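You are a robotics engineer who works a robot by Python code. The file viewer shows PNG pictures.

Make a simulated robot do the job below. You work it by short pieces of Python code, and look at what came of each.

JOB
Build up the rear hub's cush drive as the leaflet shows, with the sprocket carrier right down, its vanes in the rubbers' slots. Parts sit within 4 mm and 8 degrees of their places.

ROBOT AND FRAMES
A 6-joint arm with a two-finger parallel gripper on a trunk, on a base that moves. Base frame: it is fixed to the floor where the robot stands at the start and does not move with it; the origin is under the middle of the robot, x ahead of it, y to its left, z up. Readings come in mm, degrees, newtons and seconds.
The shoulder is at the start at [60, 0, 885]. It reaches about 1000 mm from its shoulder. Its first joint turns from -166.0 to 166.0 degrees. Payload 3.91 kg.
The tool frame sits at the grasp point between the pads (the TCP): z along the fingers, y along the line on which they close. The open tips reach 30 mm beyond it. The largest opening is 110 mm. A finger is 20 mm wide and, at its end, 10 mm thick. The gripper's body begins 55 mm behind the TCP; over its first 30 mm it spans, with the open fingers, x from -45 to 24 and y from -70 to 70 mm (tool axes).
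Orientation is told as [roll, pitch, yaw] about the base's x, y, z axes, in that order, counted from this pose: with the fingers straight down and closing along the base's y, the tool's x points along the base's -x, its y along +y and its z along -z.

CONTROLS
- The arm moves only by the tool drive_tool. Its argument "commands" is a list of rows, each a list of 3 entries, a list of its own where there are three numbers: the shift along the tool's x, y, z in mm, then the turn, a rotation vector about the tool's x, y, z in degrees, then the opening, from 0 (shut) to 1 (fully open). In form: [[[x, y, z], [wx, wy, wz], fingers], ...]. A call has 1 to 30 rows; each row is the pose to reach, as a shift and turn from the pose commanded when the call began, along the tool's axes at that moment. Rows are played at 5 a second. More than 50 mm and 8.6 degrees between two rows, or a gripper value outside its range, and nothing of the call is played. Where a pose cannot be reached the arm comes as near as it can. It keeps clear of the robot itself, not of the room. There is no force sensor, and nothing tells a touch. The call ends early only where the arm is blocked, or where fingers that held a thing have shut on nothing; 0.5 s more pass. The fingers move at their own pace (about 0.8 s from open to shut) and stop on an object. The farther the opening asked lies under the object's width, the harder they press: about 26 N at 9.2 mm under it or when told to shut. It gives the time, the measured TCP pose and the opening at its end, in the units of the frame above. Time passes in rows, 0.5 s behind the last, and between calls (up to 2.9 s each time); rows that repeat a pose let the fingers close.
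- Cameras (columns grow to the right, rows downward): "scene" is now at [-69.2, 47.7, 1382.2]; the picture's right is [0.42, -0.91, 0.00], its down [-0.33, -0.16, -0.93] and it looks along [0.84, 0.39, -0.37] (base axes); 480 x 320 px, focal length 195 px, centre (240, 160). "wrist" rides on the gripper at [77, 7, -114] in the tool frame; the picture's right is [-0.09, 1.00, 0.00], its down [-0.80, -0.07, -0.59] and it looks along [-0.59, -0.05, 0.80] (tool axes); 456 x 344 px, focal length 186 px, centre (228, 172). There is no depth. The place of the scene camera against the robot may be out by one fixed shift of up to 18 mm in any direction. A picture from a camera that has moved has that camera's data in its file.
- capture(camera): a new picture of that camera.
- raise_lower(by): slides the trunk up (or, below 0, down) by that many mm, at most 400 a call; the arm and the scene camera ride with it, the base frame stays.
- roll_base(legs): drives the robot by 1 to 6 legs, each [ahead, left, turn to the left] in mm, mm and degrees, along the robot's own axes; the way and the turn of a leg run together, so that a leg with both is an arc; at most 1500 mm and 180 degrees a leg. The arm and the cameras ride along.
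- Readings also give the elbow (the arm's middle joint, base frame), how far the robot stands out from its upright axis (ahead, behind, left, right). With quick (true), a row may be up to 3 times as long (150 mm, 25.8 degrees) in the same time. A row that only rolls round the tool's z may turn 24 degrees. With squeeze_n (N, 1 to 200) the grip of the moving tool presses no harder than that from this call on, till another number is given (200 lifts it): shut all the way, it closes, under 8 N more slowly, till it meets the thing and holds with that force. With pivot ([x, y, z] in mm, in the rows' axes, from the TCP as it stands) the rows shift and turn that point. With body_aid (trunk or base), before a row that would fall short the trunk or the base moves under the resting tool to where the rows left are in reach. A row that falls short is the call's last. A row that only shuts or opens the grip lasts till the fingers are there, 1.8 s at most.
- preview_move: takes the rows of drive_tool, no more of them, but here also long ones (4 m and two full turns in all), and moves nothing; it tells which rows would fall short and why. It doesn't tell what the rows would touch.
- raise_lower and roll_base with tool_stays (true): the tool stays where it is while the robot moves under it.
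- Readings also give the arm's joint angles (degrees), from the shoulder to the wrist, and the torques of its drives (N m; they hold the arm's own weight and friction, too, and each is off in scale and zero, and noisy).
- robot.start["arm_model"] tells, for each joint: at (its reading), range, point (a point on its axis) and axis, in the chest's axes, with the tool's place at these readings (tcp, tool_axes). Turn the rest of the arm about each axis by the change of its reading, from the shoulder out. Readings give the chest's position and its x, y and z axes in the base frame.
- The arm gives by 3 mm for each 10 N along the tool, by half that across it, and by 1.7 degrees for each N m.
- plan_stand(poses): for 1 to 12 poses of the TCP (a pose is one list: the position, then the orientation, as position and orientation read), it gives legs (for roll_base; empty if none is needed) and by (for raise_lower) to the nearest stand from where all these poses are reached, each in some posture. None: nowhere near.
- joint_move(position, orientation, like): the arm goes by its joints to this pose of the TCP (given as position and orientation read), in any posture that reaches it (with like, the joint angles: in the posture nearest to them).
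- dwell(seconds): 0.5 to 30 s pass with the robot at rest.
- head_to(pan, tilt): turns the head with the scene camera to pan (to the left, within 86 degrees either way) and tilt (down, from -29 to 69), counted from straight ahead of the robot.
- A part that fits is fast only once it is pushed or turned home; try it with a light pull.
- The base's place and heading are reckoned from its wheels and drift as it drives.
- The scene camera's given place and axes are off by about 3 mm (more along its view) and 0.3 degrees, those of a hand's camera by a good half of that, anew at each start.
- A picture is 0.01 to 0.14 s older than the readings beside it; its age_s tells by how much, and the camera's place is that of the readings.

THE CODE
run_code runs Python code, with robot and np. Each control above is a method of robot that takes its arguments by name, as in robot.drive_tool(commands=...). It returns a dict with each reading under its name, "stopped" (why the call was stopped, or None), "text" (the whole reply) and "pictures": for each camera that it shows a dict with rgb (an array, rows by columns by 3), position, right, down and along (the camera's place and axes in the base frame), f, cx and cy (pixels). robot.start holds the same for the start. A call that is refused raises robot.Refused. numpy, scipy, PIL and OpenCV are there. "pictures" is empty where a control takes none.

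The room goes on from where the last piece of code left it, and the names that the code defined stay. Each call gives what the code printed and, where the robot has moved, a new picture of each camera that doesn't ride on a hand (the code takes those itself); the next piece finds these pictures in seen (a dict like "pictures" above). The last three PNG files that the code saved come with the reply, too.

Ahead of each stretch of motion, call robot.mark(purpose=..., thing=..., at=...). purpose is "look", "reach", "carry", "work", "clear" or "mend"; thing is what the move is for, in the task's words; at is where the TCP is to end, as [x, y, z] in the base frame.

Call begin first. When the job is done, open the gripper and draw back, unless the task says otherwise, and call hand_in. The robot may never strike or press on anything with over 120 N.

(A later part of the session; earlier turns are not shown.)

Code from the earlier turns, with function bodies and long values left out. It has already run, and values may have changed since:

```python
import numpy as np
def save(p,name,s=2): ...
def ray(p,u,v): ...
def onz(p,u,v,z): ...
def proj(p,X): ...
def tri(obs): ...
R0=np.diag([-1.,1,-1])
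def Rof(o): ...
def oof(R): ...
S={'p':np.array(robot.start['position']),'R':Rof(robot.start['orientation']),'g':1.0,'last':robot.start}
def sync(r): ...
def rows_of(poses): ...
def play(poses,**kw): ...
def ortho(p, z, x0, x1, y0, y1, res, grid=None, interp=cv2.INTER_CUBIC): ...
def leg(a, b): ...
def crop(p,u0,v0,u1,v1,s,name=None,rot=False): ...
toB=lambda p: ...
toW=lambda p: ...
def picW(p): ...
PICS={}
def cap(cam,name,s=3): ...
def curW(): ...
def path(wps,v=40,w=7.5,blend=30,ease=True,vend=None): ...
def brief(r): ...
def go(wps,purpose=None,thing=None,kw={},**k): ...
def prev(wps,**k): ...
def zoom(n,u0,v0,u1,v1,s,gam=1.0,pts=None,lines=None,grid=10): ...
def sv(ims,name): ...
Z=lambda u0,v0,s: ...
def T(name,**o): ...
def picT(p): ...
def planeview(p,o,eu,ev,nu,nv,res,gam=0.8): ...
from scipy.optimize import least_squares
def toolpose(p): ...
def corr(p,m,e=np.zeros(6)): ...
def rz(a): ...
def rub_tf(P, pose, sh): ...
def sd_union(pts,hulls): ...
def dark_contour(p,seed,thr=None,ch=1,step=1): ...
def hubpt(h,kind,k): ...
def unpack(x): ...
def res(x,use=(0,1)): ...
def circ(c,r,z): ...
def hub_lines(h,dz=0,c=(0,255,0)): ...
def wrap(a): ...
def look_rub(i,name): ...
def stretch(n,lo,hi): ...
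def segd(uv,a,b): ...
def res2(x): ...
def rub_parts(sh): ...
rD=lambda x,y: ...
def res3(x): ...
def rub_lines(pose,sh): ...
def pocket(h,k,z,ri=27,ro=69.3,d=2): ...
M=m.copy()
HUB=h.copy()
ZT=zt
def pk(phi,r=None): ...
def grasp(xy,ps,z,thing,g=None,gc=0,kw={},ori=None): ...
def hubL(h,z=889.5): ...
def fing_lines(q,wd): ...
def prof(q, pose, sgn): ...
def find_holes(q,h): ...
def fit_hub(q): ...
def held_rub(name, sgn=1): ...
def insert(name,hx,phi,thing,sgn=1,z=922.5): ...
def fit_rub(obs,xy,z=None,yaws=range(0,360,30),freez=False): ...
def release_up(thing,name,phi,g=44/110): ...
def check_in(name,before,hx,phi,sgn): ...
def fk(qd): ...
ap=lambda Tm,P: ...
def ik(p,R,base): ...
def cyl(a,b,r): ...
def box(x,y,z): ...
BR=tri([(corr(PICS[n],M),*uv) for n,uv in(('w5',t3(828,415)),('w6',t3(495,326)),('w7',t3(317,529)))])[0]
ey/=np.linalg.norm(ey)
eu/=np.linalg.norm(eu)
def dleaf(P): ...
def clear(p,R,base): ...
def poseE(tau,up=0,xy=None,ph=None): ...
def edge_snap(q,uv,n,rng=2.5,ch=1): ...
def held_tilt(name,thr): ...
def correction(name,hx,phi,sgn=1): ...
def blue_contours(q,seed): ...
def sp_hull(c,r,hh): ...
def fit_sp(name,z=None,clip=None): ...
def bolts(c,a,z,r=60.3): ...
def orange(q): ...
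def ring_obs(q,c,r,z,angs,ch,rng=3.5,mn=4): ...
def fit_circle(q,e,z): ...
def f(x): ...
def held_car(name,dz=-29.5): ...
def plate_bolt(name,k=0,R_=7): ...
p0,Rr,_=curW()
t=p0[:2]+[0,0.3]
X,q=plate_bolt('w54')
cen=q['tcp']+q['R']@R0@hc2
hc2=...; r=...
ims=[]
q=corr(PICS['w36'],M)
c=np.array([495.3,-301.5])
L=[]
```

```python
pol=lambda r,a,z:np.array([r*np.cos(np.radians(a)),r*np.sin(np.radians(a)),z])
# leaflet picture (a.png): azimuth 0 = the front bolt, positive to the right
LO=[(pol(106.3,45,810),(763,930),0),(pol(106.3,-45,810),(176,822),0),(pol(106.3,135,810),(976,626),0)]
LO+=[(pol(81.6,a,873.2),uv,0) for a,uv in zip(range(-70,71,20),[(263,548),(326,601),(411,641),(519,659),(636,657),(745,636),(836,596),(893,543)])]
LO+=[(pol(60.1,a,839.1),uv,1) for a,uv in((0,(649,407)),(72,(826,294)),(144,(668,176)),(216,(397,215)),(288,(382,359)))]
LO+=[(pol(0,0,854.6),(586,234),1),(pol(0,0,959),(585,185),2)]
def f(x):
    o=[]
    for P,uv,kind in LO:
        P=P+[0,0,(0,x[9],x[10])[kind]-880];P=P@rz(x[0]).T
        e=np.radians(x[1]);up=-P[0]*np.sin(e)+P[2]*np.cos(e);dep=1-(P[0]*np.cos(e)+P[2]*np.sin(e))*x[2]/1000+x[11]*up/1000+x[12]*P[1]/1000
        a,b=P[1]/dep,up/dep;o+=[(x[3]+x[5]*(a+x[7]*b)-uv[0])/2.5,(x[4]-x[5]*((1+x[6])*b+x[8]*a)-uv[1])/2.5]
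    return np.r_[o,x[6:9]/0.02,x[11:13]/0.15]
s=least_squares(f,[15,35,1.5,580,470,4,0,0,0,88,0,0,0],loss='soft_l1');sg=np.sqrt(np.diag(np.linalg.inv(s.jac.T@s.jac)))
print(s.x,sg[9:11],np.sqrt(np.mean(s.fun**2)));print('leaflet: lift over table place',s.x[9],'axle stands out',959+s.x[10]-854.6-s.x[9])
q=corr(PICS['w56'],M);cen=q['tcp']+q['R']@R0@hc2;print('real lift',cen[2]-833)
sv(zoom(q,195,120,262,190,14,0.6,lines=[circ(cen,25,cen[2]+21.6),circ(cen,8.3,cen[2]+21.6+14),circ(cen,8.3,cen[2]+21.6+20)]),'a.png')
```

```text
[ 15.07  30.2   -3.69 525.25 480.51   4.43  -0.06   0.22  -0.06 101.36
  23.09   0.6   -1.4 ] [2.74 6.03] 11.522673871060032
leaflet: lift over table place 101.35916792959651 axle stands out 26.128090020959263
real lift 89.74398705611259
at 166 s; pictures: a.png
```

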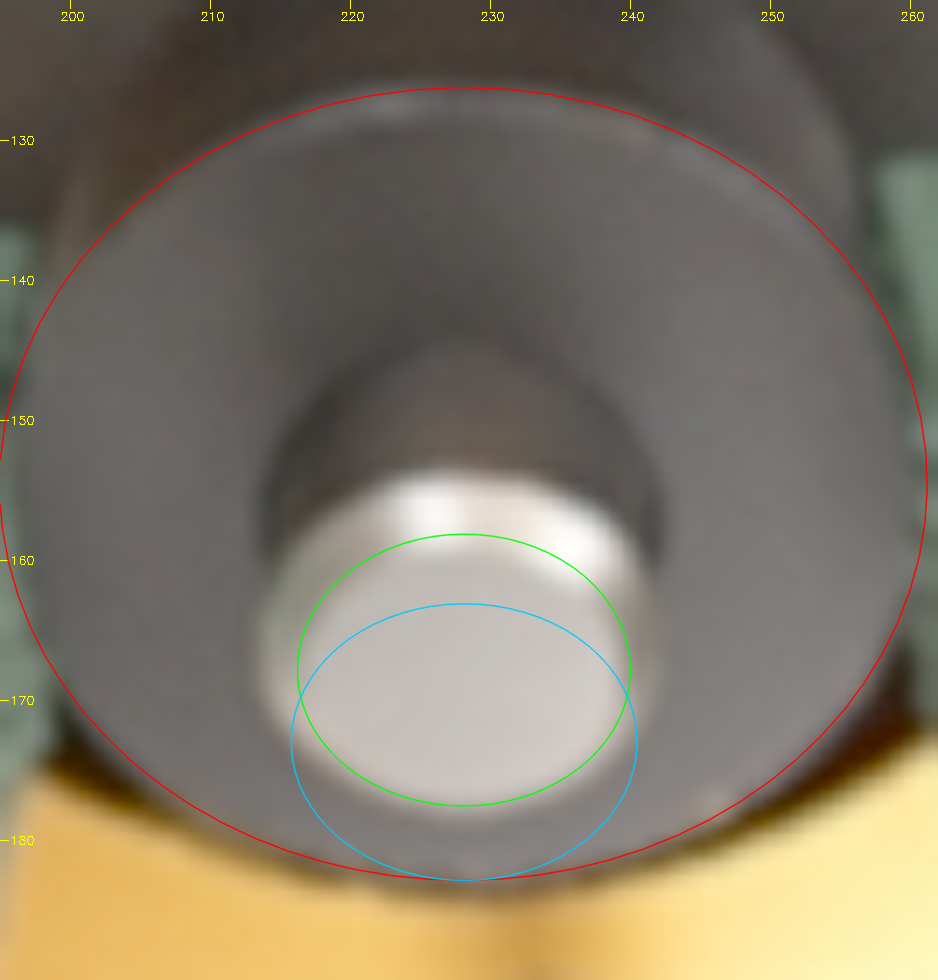

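```python
LO=[(pol(106.3,45,810),(763,930),0),(pol(106.3,-45,810),(176,822),0),(pol(106.3,135,810),(976,626),0)]
LO+=[(pol(81.6,a,873.2),uv,0) for a,uv in zip(range(-50,91,20),[(263,548),(326,601),(411,641),(519,659),(636,657),(745,636),(836,596),(893,543)])]
LO+=[(pol(60.1,a+36,839.1),uv,1) for a,uv in((0,(649,407)),(72,(826,294)),(144,(668,176)),(216,(397,215)),(288,(382,359)))]
LO+=[(pol(0,0,854.6),(586,234),1),(pol(0,0,959),(585,185),2)]
s=least_squares(f,[-20,35,1.5,580,470,4,0,0,0,88,0,0,0],loss='soft_l1');sg=np.sqrt(np.diag(np.linalg.inv(s.jac.T@s.jac)))
print(s.x,sg[9:11],np.sqrt(np.mean(s.fun**2)));print('leaflet: lift over table place',s.x[9],'axle stands out',959+s.x[10]-854.6-s.x[9])
```

```text
[-20.32  29.64   0.   582.36 464.28   4.07   0.03   0.01   0.01  89.4
  -0.96   0.25   0.03] [0.93 1.44] 0.5800062962810683
leaflet: lift over table place 89.40434003119785 axle stands out 14.035073042881805
at 166 s; pictures: none, as the robot has not moved
```

```python
p0,Rr,_=curW();g=62/110
P=[(toB([*p0[:2],952]),S['R'],0),(toB([*p0[:2],952]),S['R'],g)]
keep=S['p'];S['p']=P[-1][0];P+=path([([*p0[:2],985],Rr,g,18),([*p0[:2],1020],Rr,1.0,30),([485,-50,1055],Rr,1.0,35)]);S['p']=keep
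robot.mark(purpose='clear',thing='sprocket carrier',at=np.round(P[-1][0],1).tolist());play(P)
cap('wrist','w57',2)
go([([470,-330,1100],[0,0,45],1.0)],'clear','sprocket carrier')
cap('scene','s58',2)
q=corr(PICS['w57'],M);c=np.array([494,-18.])
sv(zoom(q,120,15,330,190,6,0.8,lines=[circ(c,25,944),circ(c,44.4,922.5)]+[(circ(b,6.5,b[2]),(0,0,255)) for b in bolts(c,HUB[3]+36,928.6)]),'a.png')
sv([zoom('s36',105,60,215,200,6,0.8),zoom('s58',105,60,215,200,6,0.8)],'b.png')
```

```text
t 168.3 W [ 483.06  -51.99 1054.1 ] [ 0.   0.1 69.7] width 110.0 q [-40.9, 23.0, 0.0, 65.3, 0.0, 91.7, -28.7] tq [0.03, -15.45, 0.49, -11.02, -0.91, 0.08, -0.04] None
t 170.5 W [ 469.8  -332.52 1099.8 ] [-0.1 -0.1 45.2] width 110.0 q [-7.7, 10.0, 0.0, 74.0, -0.1, 96.0, -37.3] tq [1.16, -10.97, -0.28, -10.38, -0.73, -0.16, -0.07] None
at 170 s; pictures: scene, s58.png, a.png, b.png
```

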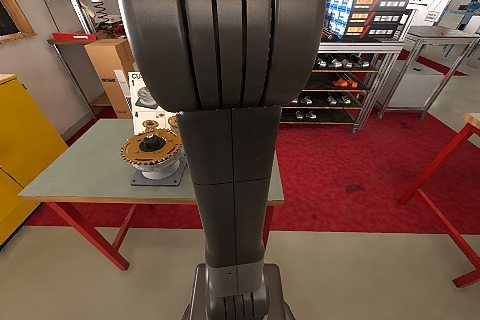

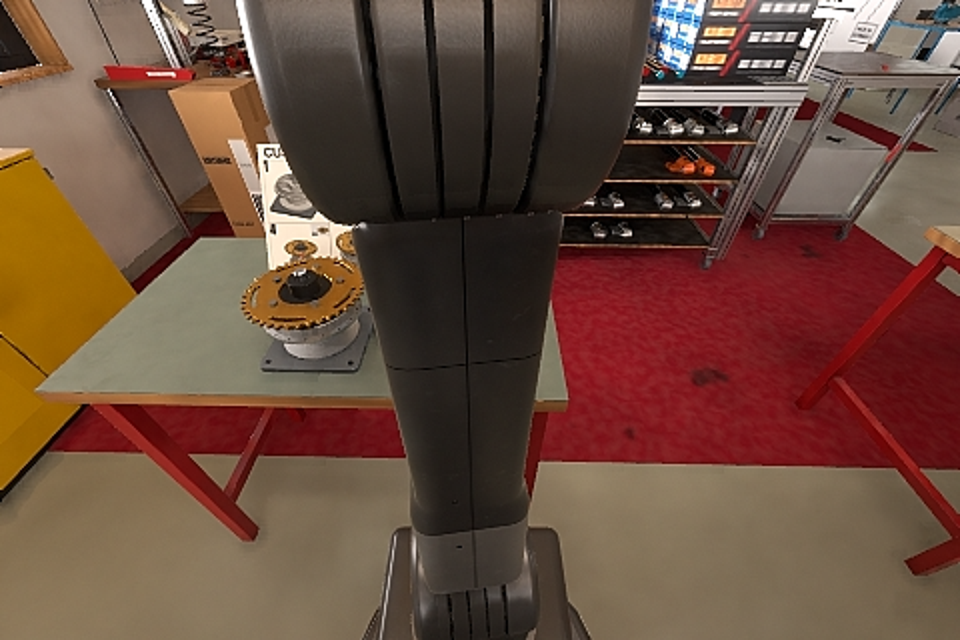

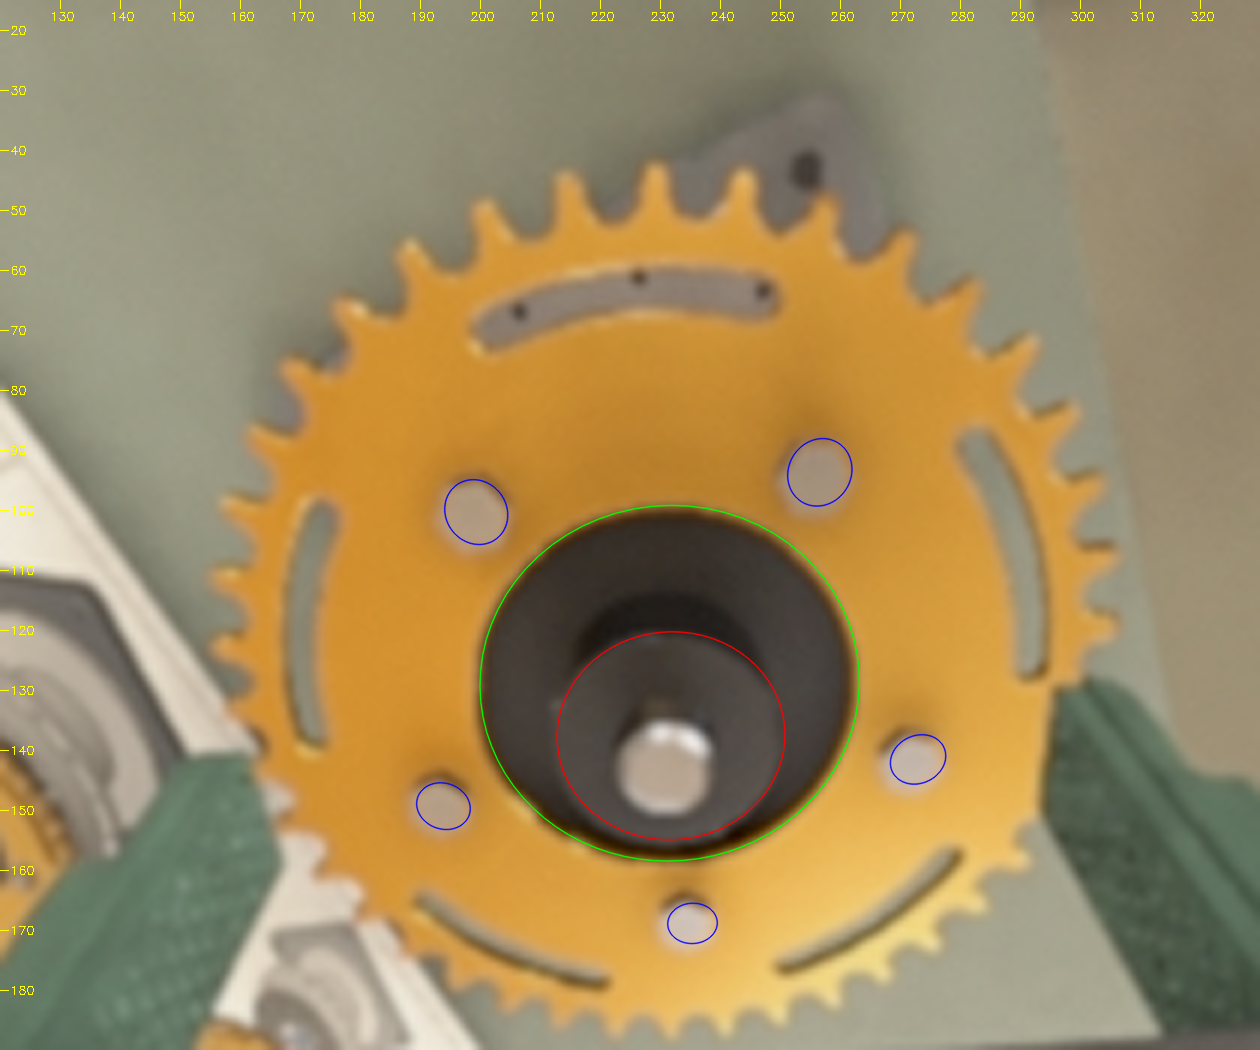

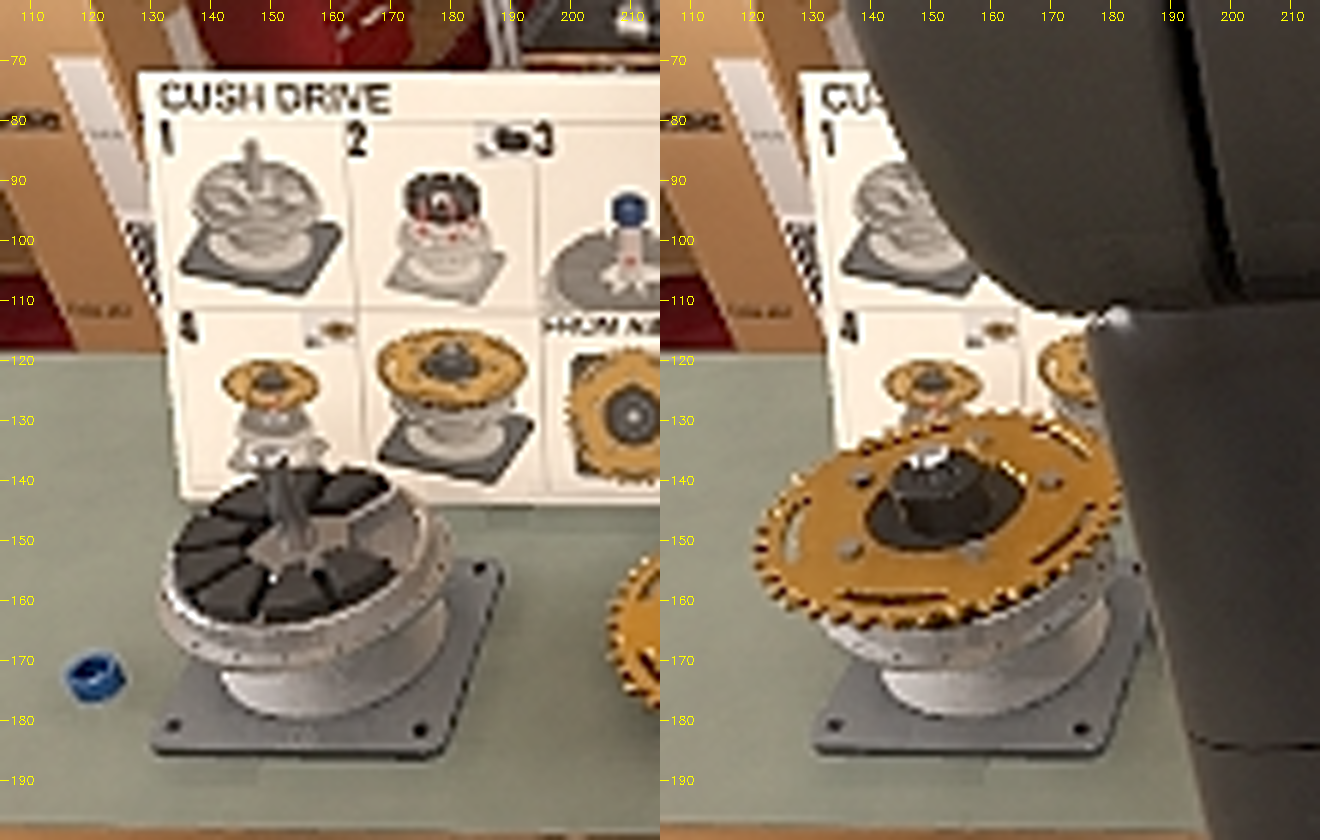

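Request:
hand_in()

```text
Handed in.
```

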